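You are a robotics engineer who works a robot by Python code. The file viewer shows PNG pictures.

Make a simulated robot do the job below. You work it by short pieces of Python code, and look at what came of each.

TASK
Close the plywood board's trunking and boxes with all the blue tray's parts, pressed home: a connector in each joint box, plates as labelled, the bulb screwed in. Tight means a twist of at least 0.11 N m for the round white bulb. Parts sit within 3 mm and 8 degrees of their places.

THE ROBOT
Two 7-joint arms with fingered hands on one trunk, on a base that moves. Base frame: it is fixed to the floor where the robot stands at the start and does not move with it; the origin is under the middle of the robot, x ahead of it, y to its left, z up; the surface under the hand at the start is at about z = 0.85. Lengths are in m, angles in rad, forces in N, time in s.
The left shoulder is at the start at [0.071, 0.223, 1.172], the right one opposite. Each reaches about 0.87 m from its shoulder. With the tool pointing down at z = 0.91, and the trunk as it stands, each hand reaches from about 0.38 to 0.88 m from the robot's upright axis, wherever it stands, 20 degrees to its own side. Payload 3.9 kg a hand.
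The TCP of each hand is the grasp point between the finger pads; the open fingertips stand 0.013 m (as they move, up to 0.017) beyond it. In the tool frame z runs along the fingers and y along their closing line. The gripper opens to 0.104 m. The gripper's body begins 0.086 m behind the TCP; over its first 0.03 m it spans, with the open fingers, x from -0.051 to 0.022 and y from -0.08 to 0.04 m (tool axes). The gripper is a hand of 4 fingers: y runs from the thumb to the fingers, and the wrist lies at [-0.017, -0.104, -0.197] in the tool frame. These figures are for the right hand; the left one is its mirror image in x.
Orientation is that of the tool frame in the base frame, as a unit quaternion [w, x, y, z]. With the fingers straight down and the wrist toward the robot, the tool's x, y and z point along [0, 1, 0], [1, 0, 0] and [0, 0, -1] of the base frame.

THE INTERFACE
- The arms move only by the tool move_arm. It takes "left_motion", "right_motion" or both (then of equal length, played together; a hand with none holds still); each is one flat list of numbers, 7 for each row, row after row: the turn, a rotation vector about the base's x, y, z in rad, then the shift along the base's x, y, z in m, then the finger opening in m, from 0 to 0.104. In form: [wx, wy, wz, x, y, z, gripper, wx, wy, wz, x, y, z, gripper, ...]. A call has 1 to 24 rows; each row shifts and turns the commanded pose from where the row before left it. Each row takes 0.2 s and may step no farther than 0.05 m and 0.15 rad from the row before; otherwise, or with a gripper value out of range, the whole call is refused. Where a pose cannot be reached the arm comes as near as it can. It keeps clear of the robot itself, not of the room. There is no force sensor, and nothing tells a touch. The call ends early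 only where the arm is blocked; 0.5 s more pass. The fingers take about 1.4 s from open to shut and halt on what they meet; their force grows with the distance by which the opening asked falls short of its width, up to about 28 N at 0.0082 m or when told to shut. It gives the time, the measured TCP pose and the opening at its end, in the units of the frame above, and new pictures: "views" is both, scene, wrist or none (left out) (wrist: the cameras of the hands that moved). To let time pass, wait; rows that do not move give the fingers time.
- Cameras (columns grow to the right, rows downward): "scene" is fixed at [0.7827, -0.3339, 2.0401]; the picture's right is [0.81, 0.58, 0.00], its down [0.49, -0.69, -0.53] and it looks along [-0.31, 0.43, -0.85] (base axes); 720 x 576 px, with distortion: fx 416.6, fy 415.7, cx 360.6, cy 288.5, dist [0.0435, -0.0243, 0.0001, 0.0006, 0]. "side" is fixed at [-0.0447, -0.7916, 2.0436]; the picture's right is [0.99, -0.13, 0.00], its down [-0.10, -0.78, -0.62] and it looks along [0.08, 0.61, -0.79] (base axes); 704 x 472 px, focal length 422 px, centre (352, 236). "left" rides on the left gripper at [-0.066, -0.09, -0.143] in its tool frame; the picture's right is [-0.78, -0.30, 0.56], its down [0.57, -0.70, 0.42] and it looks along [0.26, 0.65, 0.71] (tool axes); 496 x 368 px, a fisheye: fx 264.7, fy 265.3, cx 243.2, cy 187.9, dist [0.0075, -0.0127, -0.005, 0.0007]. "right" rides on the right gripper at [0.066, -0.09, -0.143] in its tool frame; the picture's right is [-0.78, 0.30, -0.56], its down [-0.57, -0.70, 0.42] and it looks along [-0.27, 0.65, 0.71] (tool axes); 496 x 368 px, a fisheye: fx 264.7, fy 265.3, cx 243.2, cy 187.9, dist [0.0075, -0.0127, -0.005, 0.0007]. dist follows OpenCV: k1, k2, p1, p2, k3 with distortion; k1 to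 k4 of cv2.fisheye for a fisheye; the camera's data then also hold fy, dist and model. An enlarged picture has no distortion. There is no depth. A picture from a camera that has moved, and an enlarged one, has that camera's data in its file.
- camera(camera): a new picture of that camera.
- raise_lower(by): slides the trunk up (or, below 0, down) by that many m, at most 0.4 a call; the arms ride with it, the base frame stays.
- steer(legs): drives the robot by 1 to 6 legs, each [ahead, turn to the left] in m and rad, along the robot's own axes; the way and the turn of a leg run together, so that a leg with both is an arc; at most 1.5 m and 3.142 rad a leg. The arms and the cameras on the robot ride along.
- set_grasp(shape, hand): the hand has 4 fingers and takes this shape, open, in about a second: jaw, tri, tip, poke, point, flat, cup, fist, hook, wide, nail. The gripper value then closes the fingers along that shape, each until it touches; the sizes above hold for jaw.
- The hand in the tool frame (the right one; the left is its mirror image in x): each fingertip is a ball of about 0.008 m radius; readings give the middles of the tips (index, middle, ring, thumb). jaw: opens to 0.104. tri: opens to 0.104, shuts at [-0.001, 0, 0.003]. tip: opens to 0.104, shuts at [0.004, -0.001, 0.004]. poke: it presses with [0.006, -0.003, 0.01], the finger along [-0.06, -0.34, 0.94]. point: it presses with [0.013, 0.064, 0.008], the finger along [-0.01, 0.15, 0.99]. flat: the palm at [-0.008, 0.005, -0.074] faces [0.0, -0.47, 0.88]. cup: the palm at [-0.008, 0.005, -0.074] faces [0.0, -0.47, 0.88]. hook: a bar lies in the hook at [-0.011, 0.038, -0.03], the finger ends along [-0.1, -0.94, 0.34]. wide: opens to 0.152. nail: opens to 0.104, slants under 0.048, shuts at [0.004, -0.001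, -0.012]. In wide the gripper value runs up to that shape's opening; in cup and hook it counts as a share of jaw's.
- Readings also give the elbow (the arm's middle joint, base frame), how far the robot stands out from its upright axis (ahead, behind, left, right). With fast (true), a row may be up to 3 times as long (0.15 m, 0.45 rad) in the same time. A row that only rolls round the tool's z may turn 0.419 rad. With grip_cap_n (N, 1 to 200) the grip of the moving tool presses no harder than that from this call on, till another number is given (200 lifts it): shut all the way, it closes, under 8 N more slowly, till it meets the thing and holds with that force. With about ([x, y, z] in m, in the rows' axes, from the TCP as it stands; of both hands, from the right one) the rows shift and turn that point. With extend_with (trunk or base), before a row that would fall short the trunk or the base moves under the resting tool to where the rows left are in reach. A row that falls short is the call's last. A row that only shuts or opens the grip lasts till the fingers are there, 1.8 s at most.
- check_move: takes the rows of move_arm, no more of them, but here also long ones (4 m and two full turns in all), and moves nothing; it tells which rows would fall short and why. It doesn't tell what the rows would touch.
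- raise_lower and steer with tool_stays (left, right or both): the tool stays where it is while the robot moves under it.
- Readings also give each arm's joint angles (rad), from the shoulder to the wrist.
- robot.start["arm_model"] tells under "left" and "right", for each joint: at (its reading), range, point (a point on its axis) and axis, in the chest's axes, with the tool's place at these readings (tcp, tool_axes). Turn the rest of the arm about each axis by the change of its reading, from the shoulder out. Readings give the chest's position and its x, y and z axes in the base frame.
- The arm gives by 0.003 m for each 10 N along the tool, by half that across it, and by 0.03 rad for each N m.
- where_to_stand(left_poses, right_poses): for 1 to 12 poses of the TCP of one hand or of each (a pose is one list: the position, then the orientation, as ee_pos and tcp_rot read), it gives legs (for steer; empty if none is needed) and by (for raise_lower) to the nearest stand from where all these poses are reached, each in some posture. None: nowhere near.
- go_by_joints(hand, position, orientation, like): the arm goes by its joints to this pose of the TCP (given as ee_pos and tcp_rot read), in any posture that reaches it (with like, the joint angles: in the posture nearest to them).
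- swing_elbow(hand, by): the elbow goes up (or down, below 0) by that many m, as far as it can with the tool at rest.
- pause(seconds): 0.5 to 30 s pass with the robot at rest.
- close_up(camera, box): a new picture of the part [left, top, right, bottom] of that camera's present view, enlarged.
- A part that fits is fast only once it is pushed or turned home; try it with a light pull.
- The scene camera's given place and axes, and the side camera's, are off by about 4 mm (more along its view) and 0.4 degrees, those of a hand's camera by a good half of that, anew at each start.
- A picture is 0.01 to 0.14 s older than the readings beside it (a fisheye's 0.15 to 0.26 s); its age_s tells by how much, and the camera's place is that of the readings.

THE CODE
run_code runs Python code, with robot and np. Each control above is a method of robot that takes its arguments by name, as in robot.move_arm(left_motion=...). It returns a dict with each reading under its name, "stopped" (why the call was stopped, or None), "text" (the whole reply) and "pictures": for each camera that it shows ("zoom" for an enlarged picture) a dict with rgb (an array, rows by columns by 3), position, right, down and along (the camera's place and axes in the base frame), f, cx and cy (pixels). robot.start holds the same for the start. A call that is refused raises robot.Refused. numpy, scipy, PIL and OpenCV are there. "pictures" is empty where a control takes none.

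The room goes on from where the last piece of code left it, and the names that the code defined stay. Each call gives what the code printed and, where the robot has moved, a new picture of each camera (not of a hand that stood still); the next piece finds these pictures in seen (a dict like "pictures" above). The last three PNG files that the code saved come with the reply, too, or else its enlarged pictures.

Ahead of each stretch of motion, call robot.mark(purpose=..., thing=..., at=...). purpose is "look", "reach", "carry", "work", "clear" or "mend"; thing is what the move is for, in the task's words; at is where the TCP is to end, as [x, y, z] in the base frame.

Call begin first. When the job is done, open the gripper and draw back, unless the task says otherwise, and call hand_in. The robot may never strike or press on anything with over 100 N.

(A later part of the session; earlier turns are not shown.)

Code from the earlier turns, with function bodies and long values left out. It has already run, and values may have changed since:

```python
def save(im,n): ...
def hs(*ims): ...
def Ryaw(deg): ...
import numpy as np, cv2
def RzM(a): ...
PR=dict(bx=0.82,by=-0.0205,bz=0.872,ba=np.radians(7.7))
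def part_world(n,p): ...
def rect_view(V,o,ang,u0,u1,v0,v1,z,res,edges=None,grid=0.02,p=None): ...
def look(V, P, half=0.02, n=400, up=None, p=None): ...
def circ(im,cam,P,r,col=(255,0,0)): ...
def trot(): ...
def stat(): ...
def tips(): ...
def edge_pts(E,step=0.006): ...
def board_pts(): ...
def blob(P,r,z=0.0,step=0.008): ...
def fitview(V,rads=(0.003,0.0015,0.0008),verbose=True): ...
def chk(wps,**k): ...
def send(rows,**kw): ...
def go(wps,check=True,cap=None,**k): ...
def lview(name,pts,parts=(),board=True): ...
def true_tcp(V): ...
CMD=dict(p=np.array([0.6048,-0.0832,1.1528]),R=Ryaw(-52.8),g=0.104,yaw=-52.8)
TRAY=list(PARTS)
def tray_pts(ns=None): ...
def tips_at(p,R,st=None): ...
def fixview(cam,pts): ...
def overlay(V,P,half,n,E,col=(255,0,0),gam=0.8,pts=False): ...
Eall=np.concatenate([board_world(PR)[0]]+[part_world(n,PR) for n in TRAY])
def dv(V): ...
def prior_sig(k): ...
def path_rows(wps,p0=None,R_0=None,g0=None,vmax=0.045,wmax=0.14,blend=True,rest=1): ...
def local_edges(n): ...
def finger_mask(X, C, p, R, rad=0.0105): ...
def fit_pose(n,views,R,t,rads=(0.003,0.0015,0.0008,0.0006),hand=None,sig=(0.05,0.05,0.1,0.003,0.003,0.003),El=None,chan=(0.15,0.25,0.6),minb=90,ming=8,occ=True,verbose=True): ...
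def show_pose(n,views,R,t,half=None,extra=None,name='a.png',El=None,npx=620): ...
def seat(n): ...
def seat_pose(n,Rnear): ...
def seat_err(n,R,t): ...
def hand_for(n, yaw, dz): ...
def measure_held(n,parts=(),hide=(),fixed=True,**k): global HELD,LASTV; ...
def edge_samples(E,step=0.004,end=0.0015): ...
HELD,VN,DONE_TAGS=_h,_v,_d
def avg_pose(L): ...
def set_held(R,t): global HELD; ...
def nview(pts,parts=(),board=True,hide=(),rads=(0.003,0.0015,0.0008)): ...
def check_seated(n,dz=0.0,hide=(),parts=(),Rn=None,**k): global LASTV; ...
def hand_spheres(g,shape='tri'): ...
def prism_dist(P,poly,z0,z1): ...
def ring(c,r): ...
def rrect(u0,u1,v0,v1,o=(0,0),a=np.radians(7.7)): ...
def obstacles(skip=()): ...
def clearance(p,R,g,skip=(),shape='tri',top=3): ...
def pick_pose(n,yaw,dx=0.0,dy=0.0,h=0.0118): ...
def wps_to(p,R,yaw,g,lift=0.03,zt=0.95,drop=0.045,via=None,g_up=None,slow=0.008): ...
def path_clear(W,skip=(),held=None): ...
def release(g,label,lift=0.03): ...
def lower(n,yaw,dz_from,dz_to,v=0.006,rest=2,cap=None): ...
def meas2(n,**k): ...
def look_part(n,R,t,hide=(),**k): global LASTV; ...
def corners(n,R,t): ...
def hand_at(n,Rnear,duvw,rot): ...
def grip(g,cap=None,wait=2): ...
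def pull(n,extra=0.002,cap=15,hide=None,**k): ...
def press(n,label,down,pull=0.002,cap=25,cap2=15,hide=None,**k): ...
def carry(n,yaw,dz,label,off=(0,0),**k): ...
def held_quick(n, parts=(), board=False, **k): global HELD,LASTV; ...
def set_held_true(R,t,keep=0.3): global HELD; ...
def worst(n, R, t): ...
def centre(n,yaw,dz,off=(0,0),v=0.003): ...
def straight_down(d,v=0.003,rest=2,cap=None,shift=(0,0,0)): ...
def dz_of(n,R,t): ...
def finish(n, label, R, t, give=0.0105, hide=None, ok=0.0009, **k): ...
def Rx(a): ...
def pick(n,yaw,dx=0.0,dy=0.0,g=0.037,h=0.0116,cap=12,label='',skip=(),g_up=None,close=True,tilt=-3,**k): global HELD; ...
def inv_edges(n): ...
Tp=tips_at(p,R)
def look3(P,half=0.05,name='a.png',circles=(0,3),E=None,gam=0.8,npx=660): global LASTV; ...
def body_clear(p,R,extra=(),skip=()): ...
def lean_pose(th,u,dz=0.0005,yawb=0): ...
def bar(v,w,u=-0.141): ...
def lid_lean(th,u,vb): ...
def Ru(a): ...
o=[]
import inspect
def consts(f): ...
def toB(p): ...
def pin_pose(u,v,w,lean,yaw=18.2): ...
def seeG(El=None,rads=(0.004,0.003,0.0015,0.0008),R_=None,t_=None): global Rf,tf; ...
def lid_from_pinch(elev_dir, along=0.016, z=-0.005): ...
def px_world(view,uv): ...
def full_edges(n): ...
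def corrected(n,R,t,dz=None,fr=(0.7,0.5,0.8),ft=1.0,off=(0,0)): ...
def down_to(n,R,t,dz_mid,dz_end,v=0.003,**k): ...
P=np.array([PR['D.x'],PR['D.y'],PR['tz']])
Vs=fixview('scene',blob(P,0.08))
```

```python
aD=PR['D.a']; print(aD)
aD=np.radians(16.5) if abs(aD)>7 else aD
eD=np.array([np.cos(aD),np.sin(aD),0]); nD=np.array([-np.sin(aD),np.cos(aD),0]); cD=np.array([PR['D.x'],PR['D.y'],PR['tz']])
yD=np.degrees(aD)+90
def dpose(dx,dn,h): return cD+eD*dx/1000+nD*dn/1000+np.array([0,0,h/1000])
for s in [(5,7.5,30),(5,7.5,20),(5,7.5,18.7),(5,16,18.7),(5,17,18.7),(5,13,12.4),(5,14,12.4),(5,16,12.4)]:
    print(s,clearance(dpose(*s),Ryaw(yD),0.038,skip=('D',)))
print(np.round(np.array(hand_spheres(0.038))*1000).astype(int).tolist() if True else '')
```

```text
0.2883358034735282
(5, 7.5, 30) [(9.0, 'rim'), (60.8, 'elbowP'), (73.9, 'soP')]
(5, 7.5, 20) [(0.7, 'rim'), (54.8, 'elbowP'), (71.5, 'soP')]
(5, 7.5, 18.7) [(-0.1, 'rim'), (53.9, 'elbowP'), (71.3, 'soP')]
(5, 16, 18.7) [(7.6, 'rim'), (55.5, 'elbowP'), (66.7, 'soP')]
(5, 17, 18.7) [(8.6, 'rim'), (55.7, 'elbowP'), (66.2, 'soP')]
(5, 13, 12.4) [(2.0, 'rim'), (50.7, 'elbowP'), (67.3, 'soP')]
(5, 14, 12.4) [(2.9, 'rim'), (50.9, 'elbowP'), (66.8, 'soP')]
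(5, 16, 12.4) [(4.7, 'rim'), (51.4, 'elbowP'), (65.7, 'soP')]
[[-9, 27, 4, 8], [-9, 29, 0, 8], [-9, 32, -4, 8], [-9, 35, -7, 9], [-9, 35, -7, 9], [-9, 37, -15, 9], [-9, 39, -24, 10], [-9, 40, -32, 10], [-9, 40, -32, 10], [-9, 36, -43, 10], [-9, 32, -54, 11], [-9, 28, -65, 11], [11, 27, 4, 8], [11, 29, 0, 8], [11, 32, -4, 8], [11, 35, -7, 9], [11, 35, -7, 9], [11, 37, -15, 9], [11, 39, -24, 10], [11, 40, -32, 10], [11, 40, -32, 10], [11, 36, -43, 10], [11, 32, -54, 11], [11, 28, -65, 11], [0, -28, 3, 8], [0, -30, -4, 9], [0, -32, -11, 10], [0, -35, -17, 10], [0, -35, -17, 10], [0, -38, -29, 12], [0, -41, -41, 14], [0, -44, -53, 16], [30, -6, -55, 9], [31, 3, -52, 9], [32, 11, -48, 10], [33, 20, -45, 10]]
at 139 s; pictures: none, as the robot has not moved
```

```python
release(0.038,'trunking lid G')
def travel(p,R,yaw,g,purpose,thing,skip=(),held=None,rest=2,cap=None,**k):
    W=wps_to(p,R,yaw,g,**k); path_clear(W,skip=skip,held=held)
    if not chk(W): raise RuntimeError('reach')
    robot.mark(purpose=purpose,thing=thing,at=[float(x) for x in p])
    go(W,check=False,rest=rest,cap=cap)
travel(dpose(5,7.5,24),Ryaw(yD),yD,0.038,'reach','trunking lid D',skip=('D',))
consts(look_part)
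```

```text
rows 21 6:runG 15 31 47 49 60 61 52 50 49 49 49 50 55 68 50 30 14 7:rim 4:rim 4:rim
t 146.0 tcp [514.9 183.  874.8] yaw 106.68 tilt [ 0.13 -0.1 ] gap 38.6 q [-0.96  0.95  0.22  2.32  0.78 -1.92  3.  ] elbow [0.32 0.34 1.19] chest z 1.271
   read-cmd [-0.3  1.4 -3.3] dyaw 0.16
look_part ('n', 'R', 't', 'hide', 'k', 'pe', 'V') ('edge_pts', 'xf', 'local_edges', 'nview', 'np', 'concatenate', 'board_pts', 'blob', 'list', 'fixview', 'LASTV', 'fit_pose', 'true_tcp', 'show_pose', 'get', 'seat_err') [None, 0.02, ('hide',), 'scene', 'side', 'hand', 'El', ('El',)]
at 146 s; pictures: scene, left, side
```

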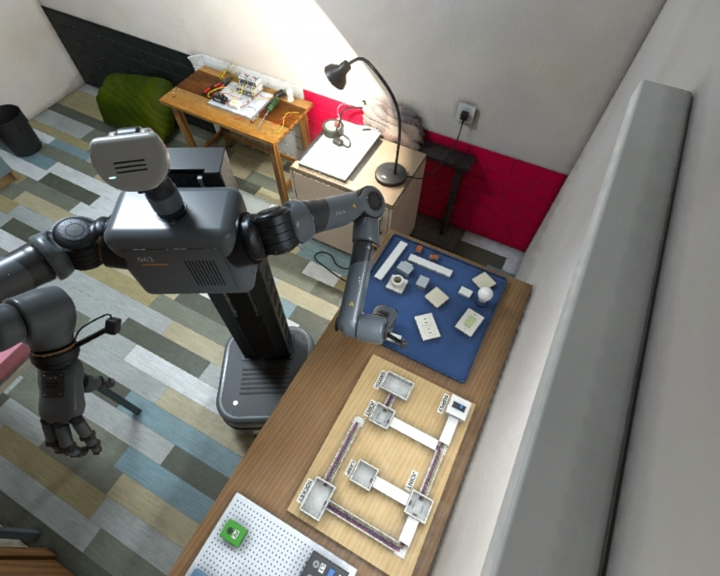

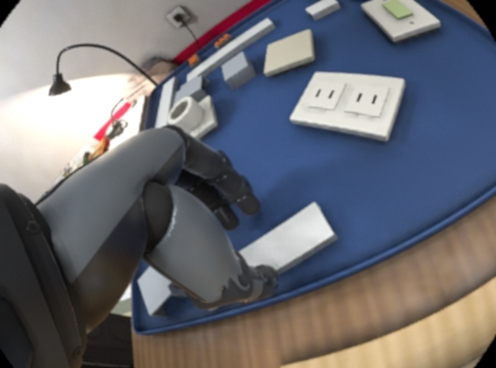

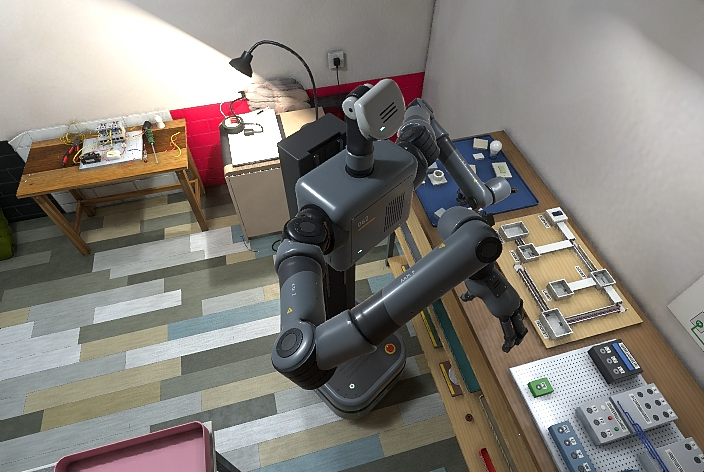

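```python
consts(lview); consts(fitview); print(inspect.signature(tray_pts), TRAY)
def tlook(P,half=0.05,parts=None,name='a.png',circles=(0,1,3),E=None,skip=(),npx=660,gam=0.8,board=False):
    global LASTV
    parts=[n for n in (TRAY if parts is None else parts) if n not in skip and n not in ('c1','c2')]
    pts=np.concatenate([blob(P,half*0.9),tray_pts(parts) if False else np.concatenate([edge_pts(part_world(n,PR)) for n in parts]),blob(CMD['p'],0.03)])
    V=nview(pts,parts=parts,board=board)
    p,R=true_tcp(V); Tp=np.array(tips_at(p,R))
    LASTV=[V,fixview('scene',blob(P,half)),fixview('side',blob(P,half))]
    ims=[]
    for W in LASTV:
        im=overlay(W,P,half,npx,(E or [])+sum([list(circ(q,0.008,W)) if False else [] for q in Tp[list(circles)]],[]),gam=gam)
        ims.append(im[0] if isinstance(im,tuple) else im)
    save(hs(ims),name)
    return p,R,Tp
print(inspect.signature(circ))
pt_,Rt_,Tp=tlook(dpose(15,0,10),E=part_world('D',PR))
for q in Tp[[0,1,3]]: print(np.round([(q-cD)@eD*1000,(q-cD)@nD*1000,(q-cD)[2]*1000],1))
```

```text
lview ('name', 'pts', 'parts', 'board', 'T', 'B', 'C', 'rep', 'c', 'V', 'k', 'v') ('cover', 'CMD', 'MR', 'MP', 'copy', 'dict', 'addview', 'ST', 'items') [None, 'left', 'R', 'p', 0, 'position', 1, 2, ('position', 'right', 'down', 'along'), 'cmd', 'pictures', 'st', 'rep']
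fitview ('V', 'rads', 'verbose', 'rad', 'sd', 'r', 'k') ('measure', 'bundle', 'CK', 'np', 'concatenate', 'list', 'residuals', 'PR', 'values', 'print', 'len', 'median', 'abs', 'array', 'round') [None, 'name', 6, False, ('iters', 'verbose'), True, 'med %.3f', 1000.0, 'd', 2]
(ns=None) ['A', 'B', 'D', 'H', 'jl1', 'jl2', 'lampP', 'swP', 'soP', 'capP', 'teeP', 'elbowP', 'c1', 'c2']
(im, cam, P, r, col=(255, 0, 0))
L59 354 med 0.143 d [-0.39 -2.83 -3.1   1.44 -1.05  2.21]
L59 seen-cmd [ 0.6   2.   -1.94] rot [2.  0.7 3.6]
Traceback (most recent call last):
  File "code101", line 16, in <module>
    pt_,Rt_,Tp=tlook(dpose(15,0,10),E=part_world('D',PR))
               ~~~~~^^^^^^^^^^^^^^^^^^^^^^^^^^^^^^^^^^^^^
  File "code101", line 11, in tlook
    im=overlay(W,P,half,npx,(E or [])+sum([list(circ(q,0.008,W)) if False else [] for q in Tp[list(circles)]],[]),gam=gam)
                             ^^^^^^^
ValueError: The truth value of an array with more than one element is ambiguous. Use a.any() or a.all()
at 146 s; pictures: 1870_zoom.png, 1872_zoom.png, 1874_zoom.png
```

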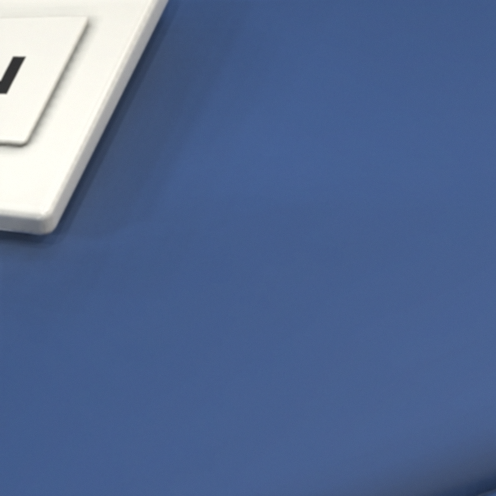

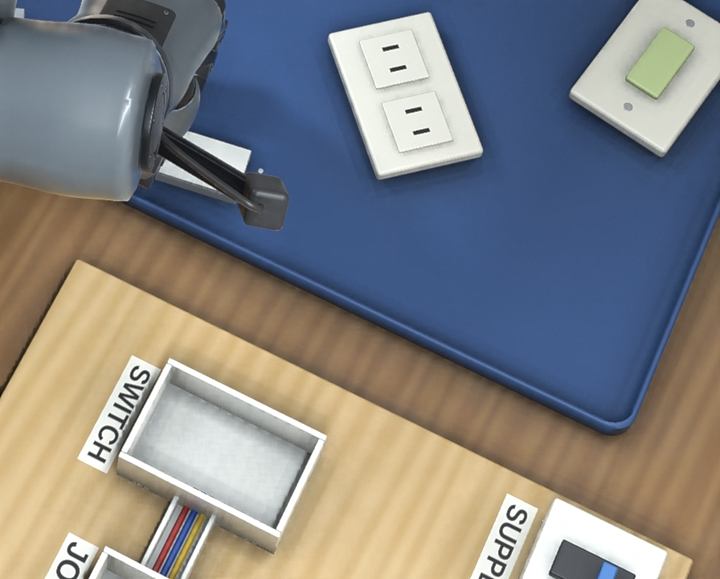

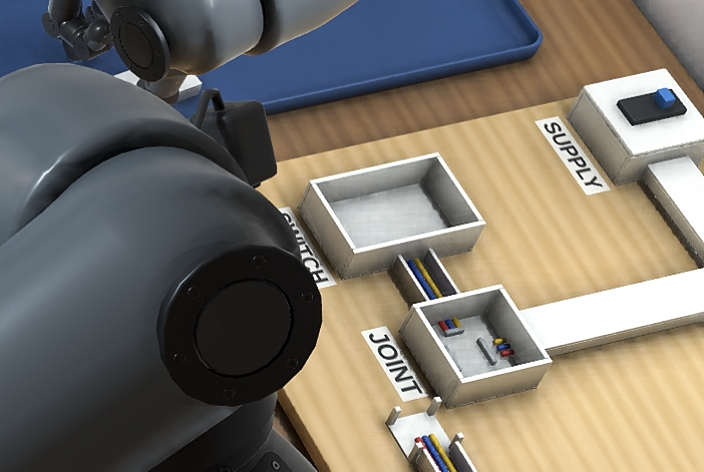

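```python
def draw3(P,half,E=None,Tp=(),name='a.png',npx=660,gam=0.8,views=None):
    ims=[]
    for W in (views or LASTV):
        if E is not None and len(E): o=overlay(W,P,half,npx,E,gam=gam)
        else: o=look(W,P,half,npx)
        im,cam=o[0],o[1]; im=np.ascontiguousarray(im)
        for q in Tp: circ(im,cam,q,0.008)
        ims.append(im)
    save(hs(ims),name)
def tlook(P,half=0.05,parts=None,name='a.png',circles=(0,1,3),E=None,skip=(),npx=660,gam=0.8,board=False):
    global LASTV
    parts=[n for n in (TRAY if parts is None else parts) if n not in skip and n not in ('c1','c2')]
    pts=np.concatenate([blob(P,half*0.9),tray_pts(parts),blob(CMD['p'],0.03)]+([board_pts()] if board else []))
    V=nview(pts,parts=parts,board=board)
    p,R=true_tcp(V); Tp=np.array(tips_at(p,R))
    LASTV=[V,fixview('scene',blob(P,half)),fixview('side',blob(P,half))]
    draw3(P,half,E,Tp[list(circles)],name,npx,gam)
    return p,R,Tp
pt_,Rt_=true_tcp(LASTV[0]); Tp=np.array(tips_at(pt_,Rt_))
draw3(dpose(15,0,10),0.05,part_world('D',PR),Tp[[0,1,3]])
for q in Tp[[0,1,3]]: print(np.round([(q-cD)@eD*1000,(q-cD)@nD*1000,(q-cD)[2]*1000],1))
Eall=np.concatenate([part_world(n,PR) for n in ['soP','jl1','swP','H','lampP','elbowP','capP']])
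o=overlay(LASTV[0],np.array([0.58,0.32,0.865]),0.13,1000,Eall); save(o[0],'b.png')
print(robot.start['arm_model']['left'])
```

```text
Traceback (most recent call last):
  File "code102", line 20, in <module>
    draw3(dpose(15,0,10),0.05,part_world('D',PR),Tp[[0,1,3]])
    ~~~~~^^^^^^^^^^^^^^^^^^^^^^^^^^^^^^^^^^^^^^^^^^^^^^^^^^^^
  File "code102", line 7, in draw3
    for q in Tp: circ(im,cam,q,0.008)
                 ~~~~^^^^^^^^^^^^^^^^
  File "code15", line 14, in circ
    uv=project(cam,P); d=np.linalg.norm(P-cam['position'])
  File "code2", line 3, in project
    P=np.asarray(P,float); d=P-c['position']
                               ~^^^^^^^^^^^^
IndexError: only integers, slices (`:`), ellipsis (`...`), numpy.newaxis (`None`) and integer or boolean arrays are valid indices
at 146 s; pictures: none, as the robot has not moved
```

```python
def draw3(P,half,E=None,Tp=(),name='a.png',npx=660,gam=0.8,views=None):
    ims=[]
    for W in (views or LASTV):
        im,cam=look(W,P,half,npx)
        if E is not None and len(E): im=overlay(W,P,half,npx,E,gam=gam)
        else: im=(255*(np.asarray(im)/255.)**gam).astype(np.uint8)
        im=np.ascontiguousarray(im)
        for q in Tp: circ(im,cam,q,0.008)
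        ims.append(im)
    save(hs(ims),name)
draw3(dpose(15,0,10),0.05,part_world('D',PR),Tp[[0,1,3]])
for q in Tp[[0,1,3]]: print(np.round([(q-cD)@eD*1000,(q-cD)@nD*1000,(q-cD)[2]*1000],1))
Eall=np.concatenate([part_world(n,PR) for n in ['soP','jl1','swP','H','lampP','elbowP','capP']])
save(overlay(LASTV[0],np.array([0.58,0.32,0.865]),0.13,1000,Eall),'b.png')
print([np.round(j['range'],2).tolist() for j in robot.start['arm_model']['left']['joints']] if 'joints' in robot.start['arm_model']['left'] else list(robot.start['arm_model']['left']))
```

```text
Traceback (most recent call last):
  File "code103", line 11, in <module>
    draw3(dpose(15,0,10),0.05,part_world('D',PR),Tp[[0,1,3]])
    ~~~~~^^^^^^^^^^^^^^^^^^^^^^^^^^^^^^^^^^^^^^^^^^^^^^^^^^^^
  File "code103", line 10, in draw3
    save(hs(ims),name)
         ~~^^^^^
  File "code5", line 3, in hs
    h=max(i.shape[0] for i in ims)
  File "code5", line 3, in <genexpr>
    h=max(i.shape[0] for i in ims)
          ^^^^^^^
AttributeError: 'list' object has no attribute 'shape'
at 146 s; pictures: none, as the robot has not moved
```

```python
def draw3(P,half,E=None,Tp=(),name='a.png',npx=660,gam=0.8,views=None):
    ims=[]
    for W in (views or LASTV):
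        im,cam=look(W,P,half,npx)
        if E is not None and len(E): im=overlay(W,P,half,npx,E,gam=gam)
        else: im=(255*(np.asarray(im)/255.)**gam).astype(np.uint8)
        im=np.ascontiguousarray(im)
        for q in Tp: circ(im,cam,q,0.008)
        ims.append(im)
    save(hs(*ims),name)
draw3(dpose(15,0,10),0.05,part_world('D',PR),Tp[[0,1,3]])
for q in Tp[[0,1,3]]: print(np.round([(q-cD)@eD*1000,(q-cD)@nD*1000,(q-cD)[2]*1000],1))
Eall=np.concatenate([part_world(n,PR) for n in ['soP','jl1','swP','H','lampP','elbowP','capP']])
save(overlay(LASTV[0],np.array([0.58,0.32,0.865]),0.13,1000,Eall),'b.png')
print([np.round(j['range'],2).tolist() for j in robot.start['arm_model']['left']['joints']] if 'joints' in robot.start['arm_model']['left'] else list(robot.start['arm_model']['left']))
```

```text
[14.9 35.6 18.3]
[-4.7 34.9 19.2]
[  6.2 -18.5  19.7]
['at', 'range', 'point', 'axis', 'slides', 'tcp', 'tool_axes']
at 146 s; pictures: a.png, b.png
```

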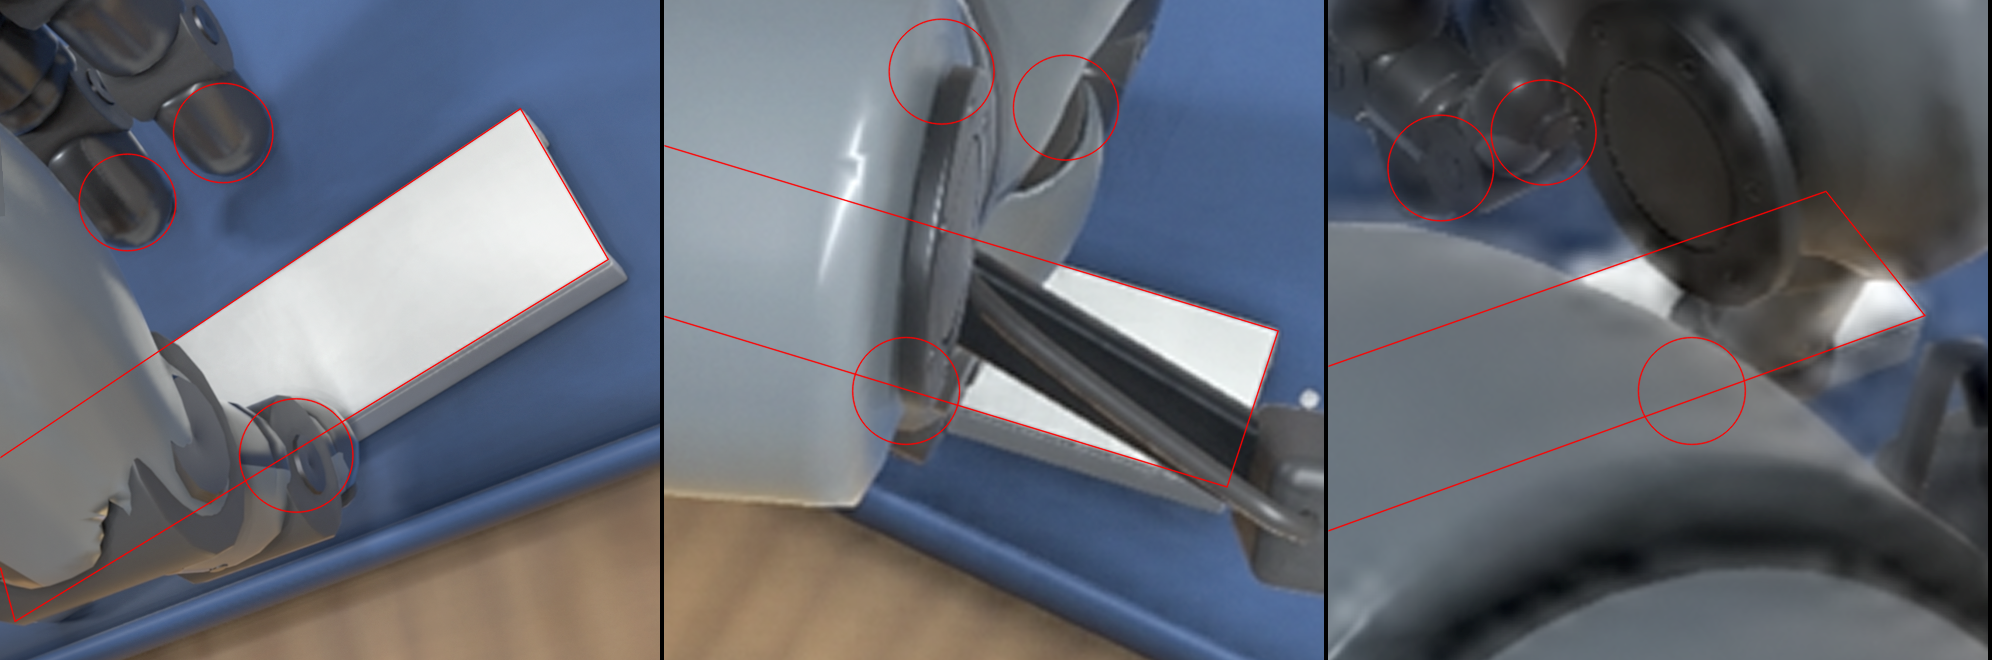

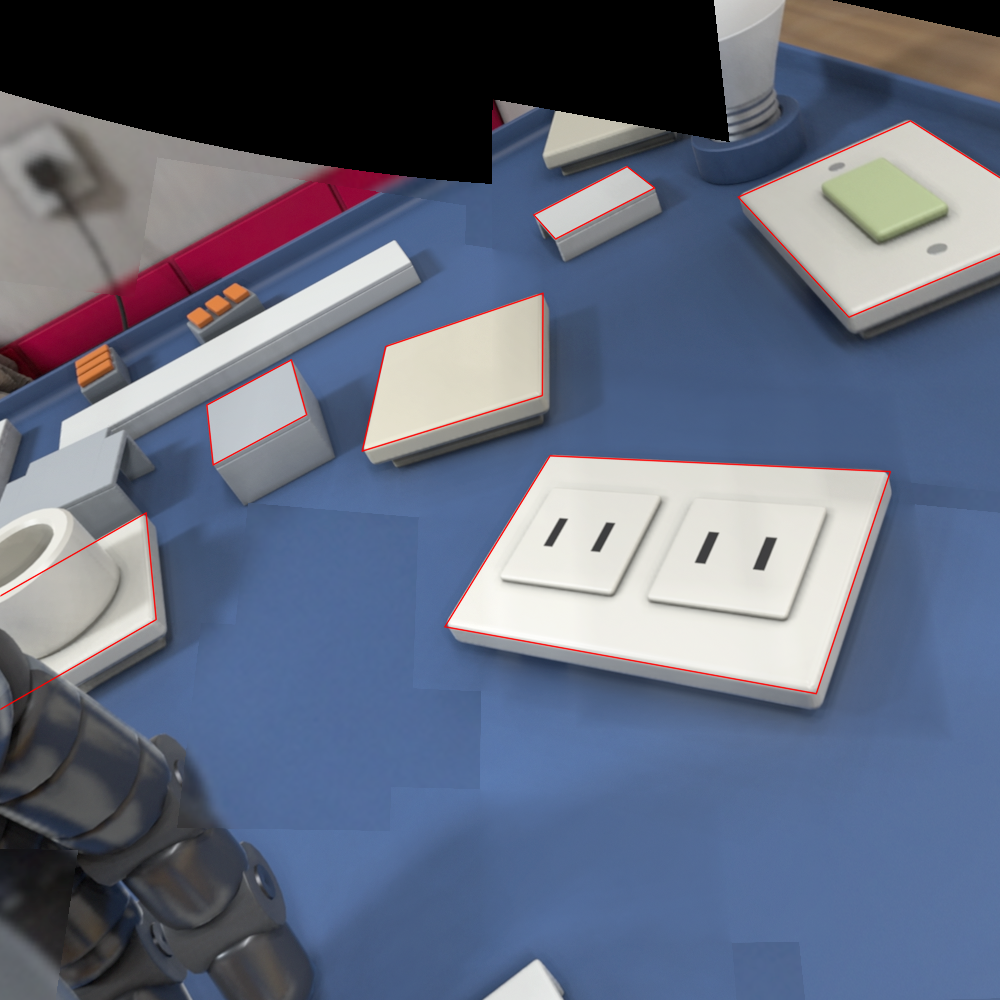

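```python
p0=CMD['p'].copy(); R_=CMD['R'].copy()
def rel_(dn,dh): return p0+nD*dn/1000+np.array([0,0,dh/1000])
robot.mark(purpose='reach',thing='trunking lid D (nudged off the tray rim with the thumb)',at=[float(x) for x in rel_(4.8,-10.3)])
go([(rel_(-1.0,-4.0),R_,0.038,0.004,yD),(rel_(7.8,-4.3),R_,0.038,0.004,yD),(rel_(4.6,-10.3),R_,0.038,0.004,yD)],rest=2,blend=False)
def part_pose(n):
    z=PR['tz']+{'lampP':0.013}.get(n,0)
    Ew=part_world(n,PR); a=PR[n+'.a']
    return RzM(a),np.array([PR[n+'.x'],PR[n+'.y'],Ew[0][0][2]])
pt_,Rt_,Tp=tlook(dpose(15,0,10),skip=('D',))
RD,tD=part_pose('D'); tD=tD+nD*0.007
RD,tD=fit_pose('D',LASTV,RD,tD,hand=(pt_,Rt_),rads=(0.005,0.004,0.003,0.0015,0.0008),sig=(0.002,0.002,0.1,0.005,0.005,0.0002),chan=(0.5,0.4,0.1),occ=False)
show_pose('D',LASTV,RD,tD,name='b.png')
print('tips in lid',[np.round(RD.T@(q-tD)*1000,1) for q in Tp[[0,1,3]]], np.degrees(np.arctan2(RD[1,0],RD[0,0])))
```

```text
t 147.8 tcp [513.4 189.2 867.5] yaw 106.68 tilt [ 0.02 -0.11] gap 38.4 q [-0.96  0.95  0.2   2.3   0.75 -1.89  2.99] elbow [0.32 0.34 1.18] chest z 1.271
   read-cmd [-0.4  3.2 -0.3] dyaw 0.16
L60 330 med 0.133 d [-1.79 -0.65 -3.07  0.63 -2.46  1.55]
L60 seen-cmd [ 0.71  2.87 -0.41] rot [ 0.1 -1.   3.5]
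 fit D [('left', [17, 36, 1, 30], 0.03), ('scene', [16, 20, 0, 0], 0.17), ('side', [0, 10, 0, 0], 0.12)] moved deg [-0.05  0.03  4.38] mm [-1.66  1.47 -0.14] sd [0.1  0.11 0.09] [0.06 0.1  0.16]
tips in lid [array([18.9, 30.7, -0.3]), array([-0.8, 31.6,  0.5]), array([  6.1, -22.6,   1.1])] 20.901144626752348
at 148 s; pictures: scene, left, side, a.png, b.png
```

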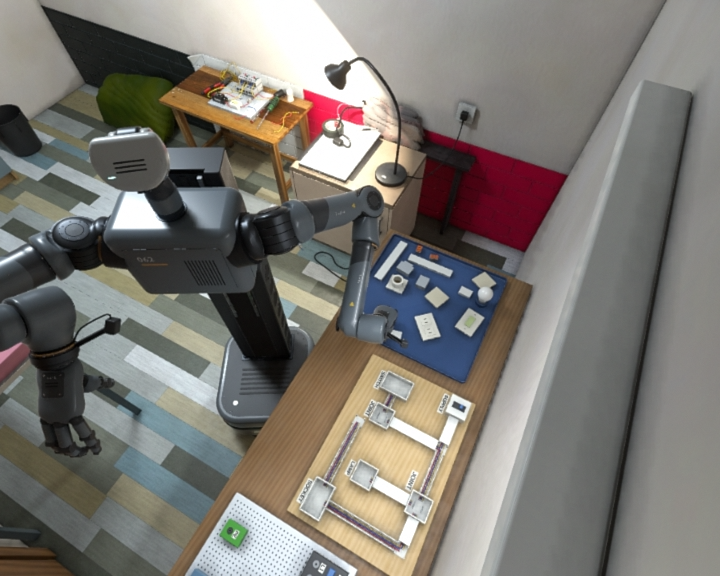

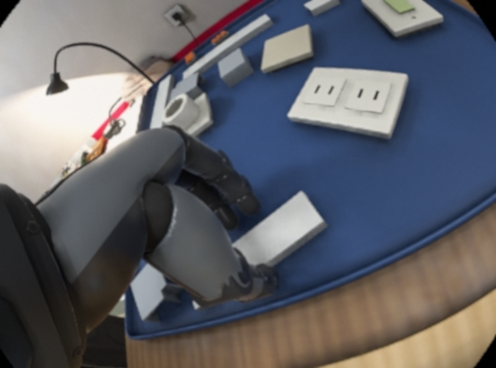

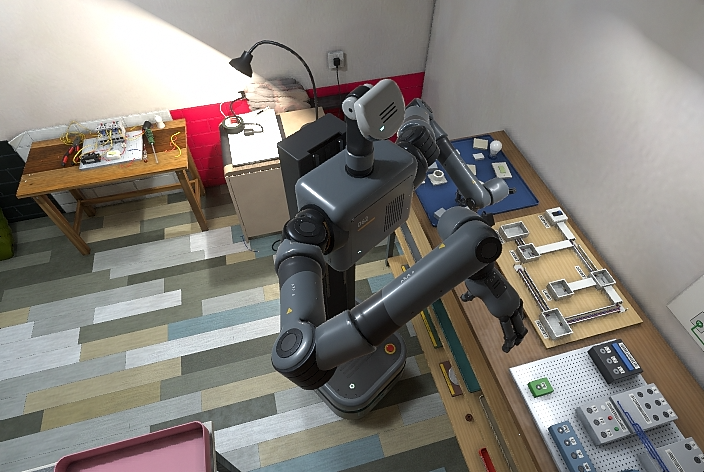

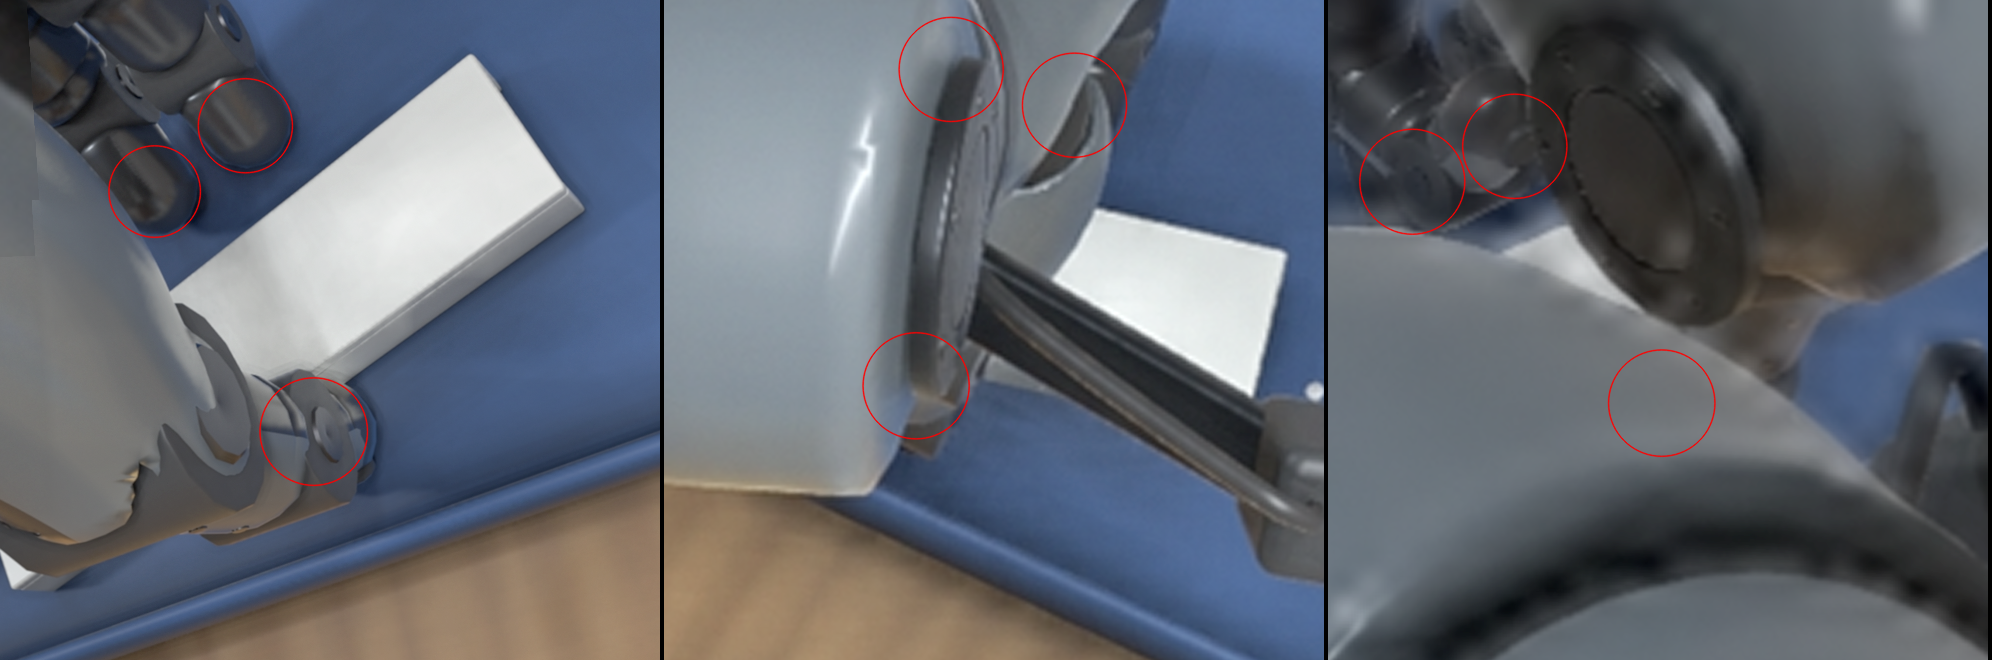

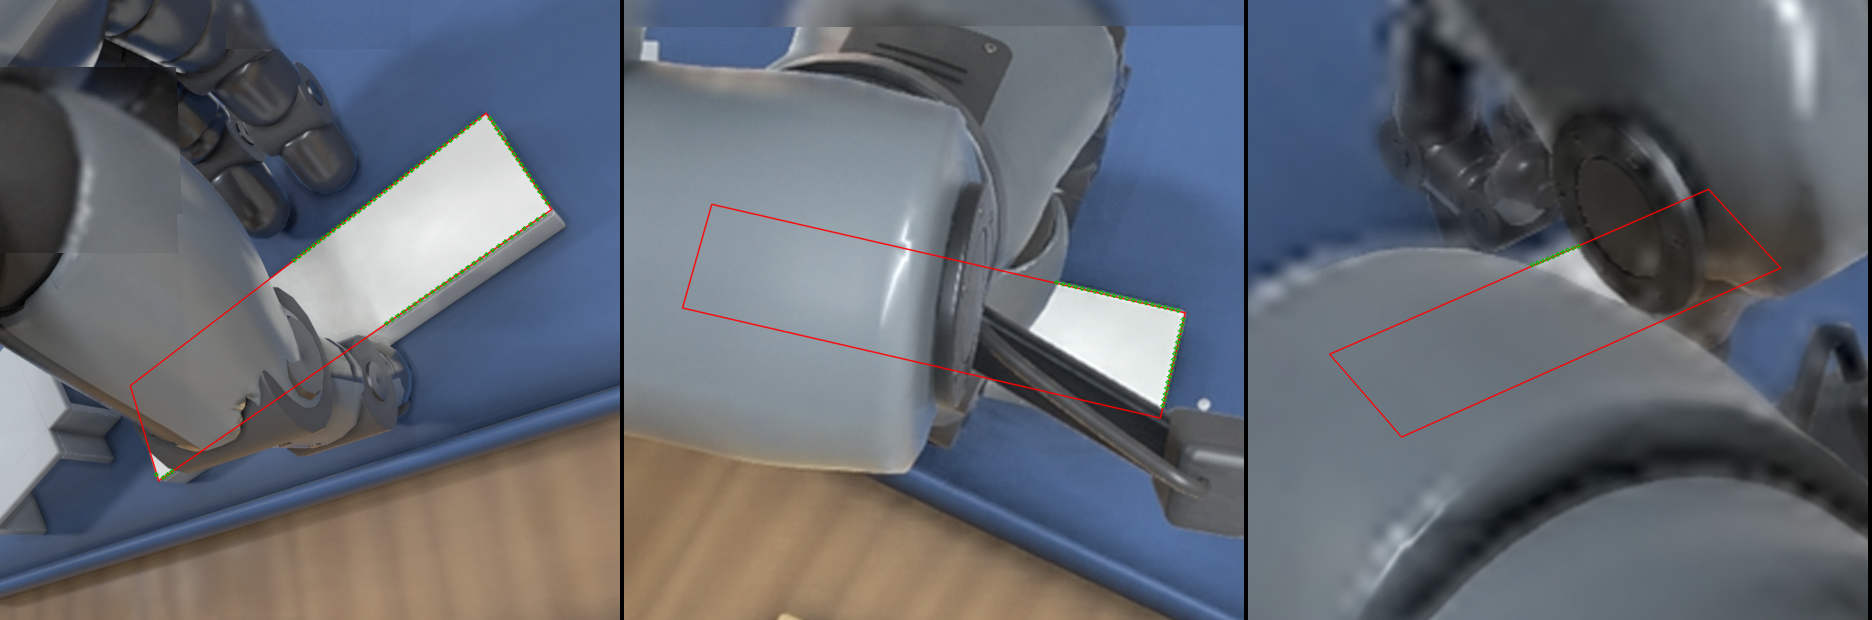

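```python
print(np.round(robot.start['arm_model']['left']['range'],2).tolist())
yD=109.0
go([(CMD['p']+np.array([0,0,-0.0016])-eD*0.002,Ryaw(yD),0.038,0.003,yD)],rest=2,blend=False)
tips()
pt_,Rt_,Tp=tlook(dpose(15,0,10),skip=('D',),half=0.035)
print('tips in lid',[np.round(RD.T@(q-tD)*1000,1) for q in Tp[[0,1,3]]], 'tcp h',(pt_[2]-PR['tz'])*1000)
```

```text
[[-1.15, 2.97], [-0.4, 2.57], [-2.57, 2.57], [0.03, 2.51], [-2.86, 2.86], [-2.01, 2.01], [-3.0, 3.0]]
t 148.5 tcp [512.8 188.7 867.1] yaw 109.00 tilt [ 0.13 -0.09] gap 38.3 q [-0.94  0.91  0.21  2.29  0.75 -1.92  3.01] elbow [0.31 0.33 1.17] chest z 1.269
   read-cmd [0.9 3.3 0.9] dyaw 0.00
tips [[-8.9, 26.3, 3.8], [10.8, 25.7, 2.9], [29.6, -6.2, -54.2], [0.0, -27.8, 2.3]]
L61 330 med 0.135 d [ 5.78  3.93 -0.04  0.76 -2.91  0.22]
L61 seen-cmd [1.44 2.55 0.66] rot [ 3.6 -3.5 -4.8]
tips in lid [array([16.6, 30.7, -0.8]), array([-3.1, 30.9,  0. ]), array([  5.6, -23. ,   0.5])] tcp h 12.762020251984696
at 148 s; pictures: scene, side, a.png
```

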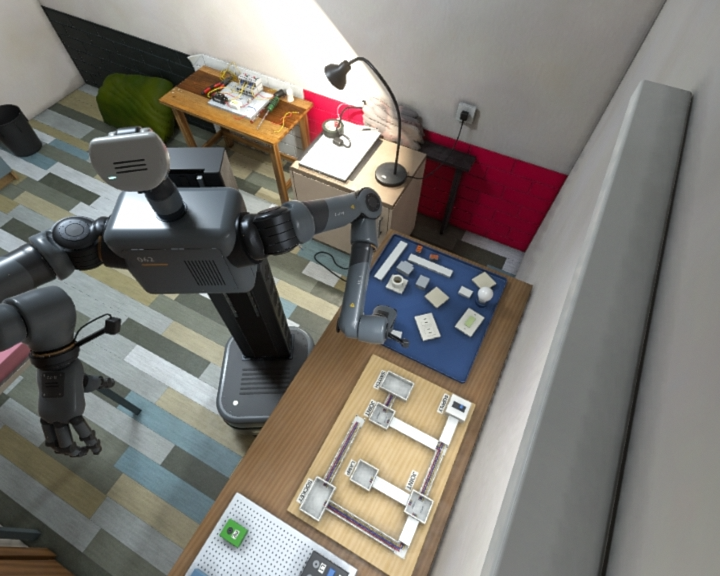

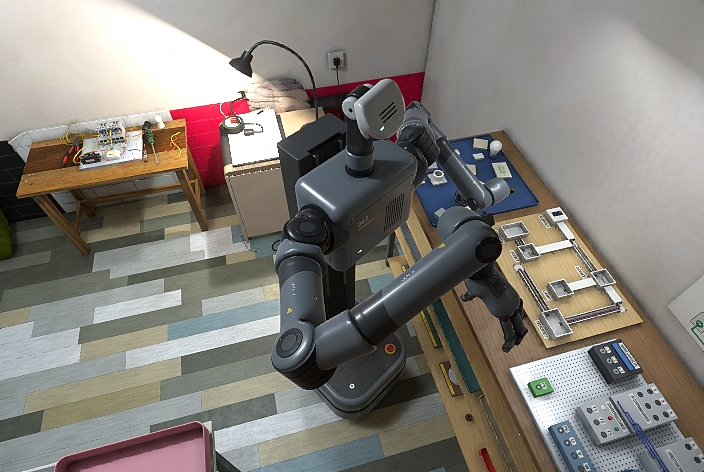

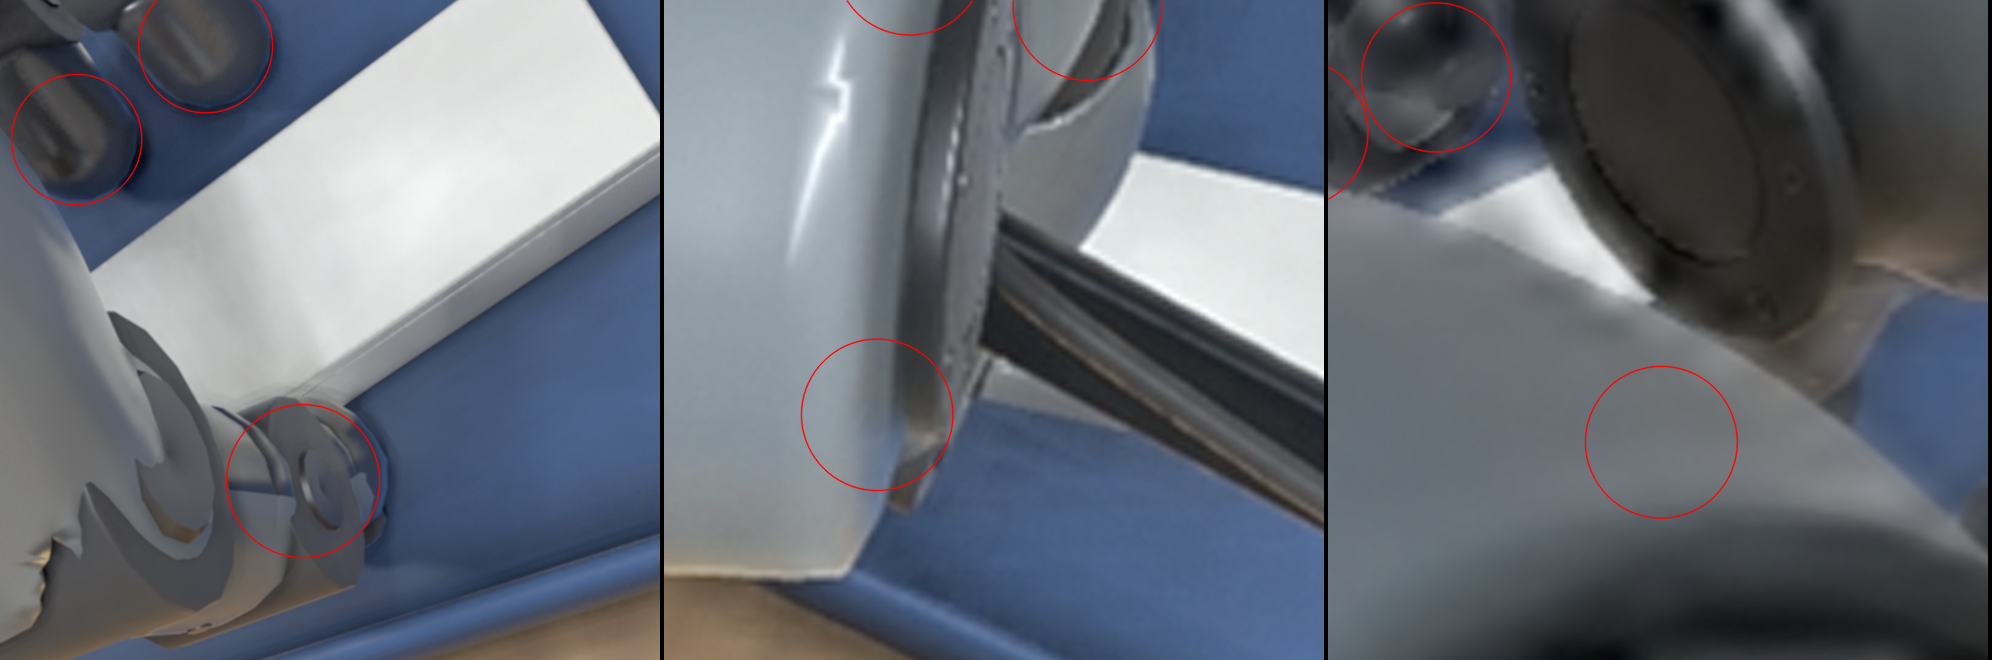

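```python
grip(0.0,cap=10,wait=2)
robot.mark(purpose='carry',thing='trunking lid D (tee to joint box)',at=[float(x) for x in CMD['p']+np.array([0,0,0.02])])
go([(CMD['p']+np.array([0,0,0.008]),CMD['R'],0.0,0.004,yD),(CMD['p']+np.array([0,0,0.022]),CMD['R'],0.0,0.008,yD)],rest=2,blend=False)
tips()
TRAY.remove('D')
Rr=Rt_.T@RD; HELD=(Ryaw(yD).T@RzM(np.radians(yD-90)),np.array([0.006,-0.0013,0.0027]))
R,t=held_quick('D',parts=[n for n in TRAY if n not in('c1','c2')],occ=False)[:2]
```

```text
t 149.6 tcp [510.4 188.5 866.7] yaw 109.23 tilt [0. 0.] gap 24.4 q [-0.94  0.91  0.21  2.29  0.75 -1.92  3.01] elbow [0.31 0.33 1.17] chest z 1.270
tips [[-8.7, 20.7, 3.5], [12.2, 19.3, 4.3], [29.6, -6.2, -54.2], [0.2, -22.1, 3.3]]
t 150.9 tcp [512.6 188.  888.4] yaw 109.11 tilt [0. 0.] gap 22.0 q [-0.96  0.9   0.27  2.34  0.78 -1.97  3.  ] elbow [0.3  0.34 1.18] chest z 1.269
   read-cmd [0.7 2.6 0.2] dyaw 0.11
tips [[-8.1, 19.7, 4.4], [10.5, 17.4, 3.6], [30.4, -2.9, -64.0], [-0.3, -20.4, 3.1]]
L62 355 med 0.143 d [-1.7  -0.89 -2.96  0.99 -1.9   2.06]
L62 seen-cmd [ 0.48  2.68 -1.22] rot [ 0.2 -0.8  3.4]
 fit D [('left', [12, 0, 0, 9], 0.2), ('scene', [8, 2, 0, 0], 0.2), ('side', [0, 11, 0, 0], 0.15)] moved deg [ 0.21  0.31 -0.08] mm [1.01 0.55 0.33] sd [0.55 0.54 0.36] [0.27 0.49 0.9 ]
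  in hand [ 6.2  -3.46  1.14] tilt deg [-0.27 -0.3 ]
Traceback (most recent call last):
  File "code107", line 7, in <module>
    R,t=held_quick('D',parts=[n for n in TRAY if n not in('c1','c2')],occ=False)[:2]
        ~~~~~~~~~~~~~~~~~~~~~~~~~~~~~~~~~~~~~~~~~~~~~~~~~~~~~~~~~~~~~~~~~~~~~~~~^^^^
TypeError: 'NoneType' object is not subscriptable
at 151 s; pictures: scene, left, side, b.png
```

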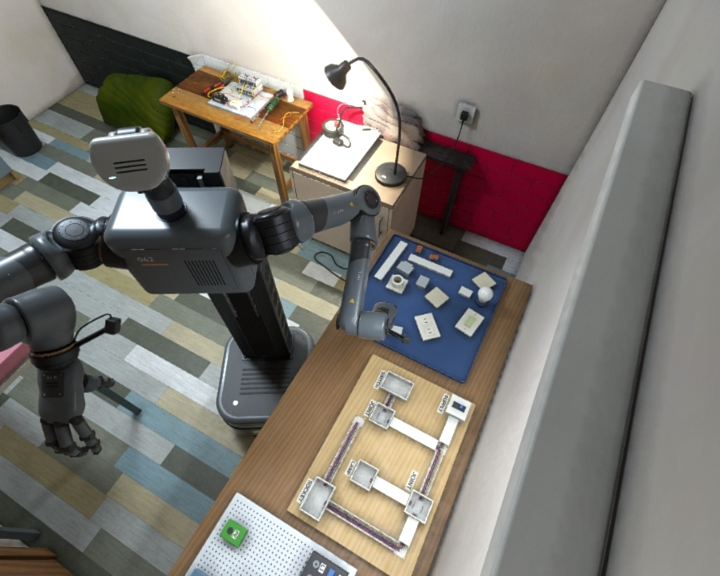

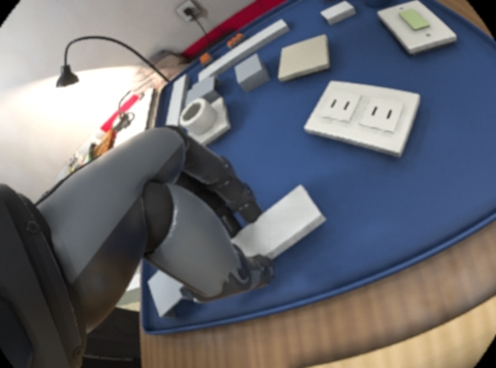

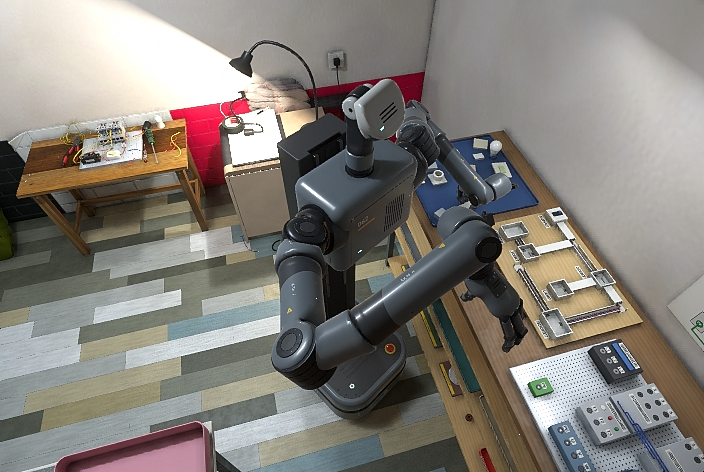

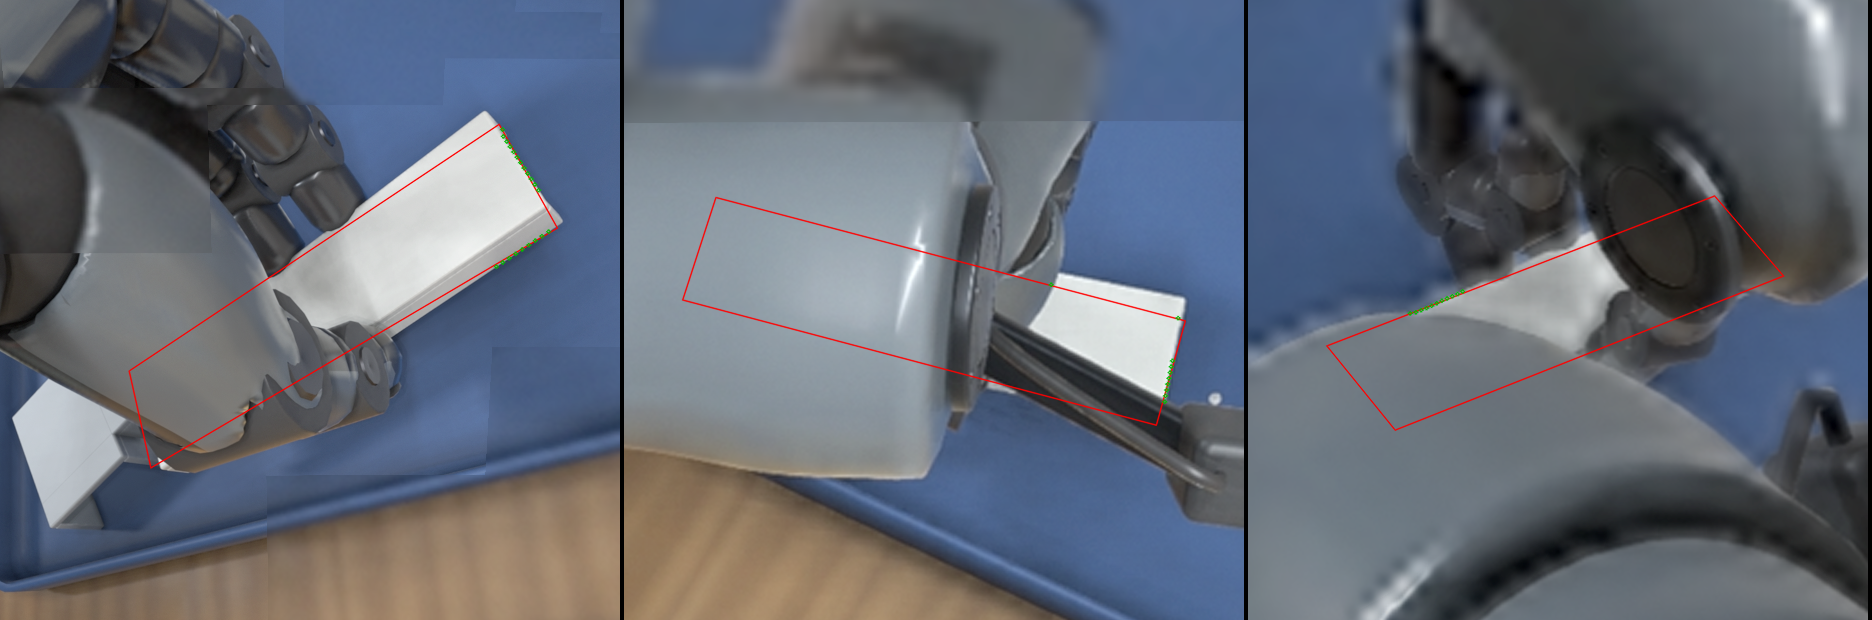

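```python
pt_,Rt_=true_tcp(LASTV[0])
R0_=RzM(np.radians(yD-90+4.5)); t0_=pt_+Rt_@np.array([0.006,-0.0015,0.0027])
R,t=fit_pose('D',LASTV,R0_,t0_,hand=(pt_,Rt_),rads=(0.004,0.003,0.0015,0.0008),sig=(0.03,0.03,0.1,0.004,0.004,0.002),chan=(0.5,0.4,0.1),occ=False)
show_pose('D',LASTV,R,t,name='b.png')
Tp=np.array(tips_at(pt_,Rt_)); print('tips in lid',[np.round(R.T@(q-t)*1000,1) for q in Tp[[0,1,3]]])
HELD=(Rt_.T@R,Rt_.T@(t-pt_)); print(HELD)
```

```text
fit D [('left', [17, 20, 1, 28], 0.03), ('scene', [17, 20, 0, 0], 0.09), ('side', [0, 12, 0, 0], 0.03)] moved deg [ 0.92  0.9  -0.69] mm [-0.97  1.07 -1.37] sd [0.26 0.46 0.24] [0.12 0.2  0.35]
tips in lid [array([15.9, 18.9, -0.6]), array([-2.8, 17.8,  0.1]), array([  5.6, -20.6,   1.4])]
(array([[-0.998 ,  0.0628, -0.0103],
       [ 0.063 ,  0.9978, -0.0204],
       [ 0.009 , -0.021 , -0.9997]]), array([ 0.0066, -0.0002,  0.0041]))
at 151 s; pictures: b.png
```

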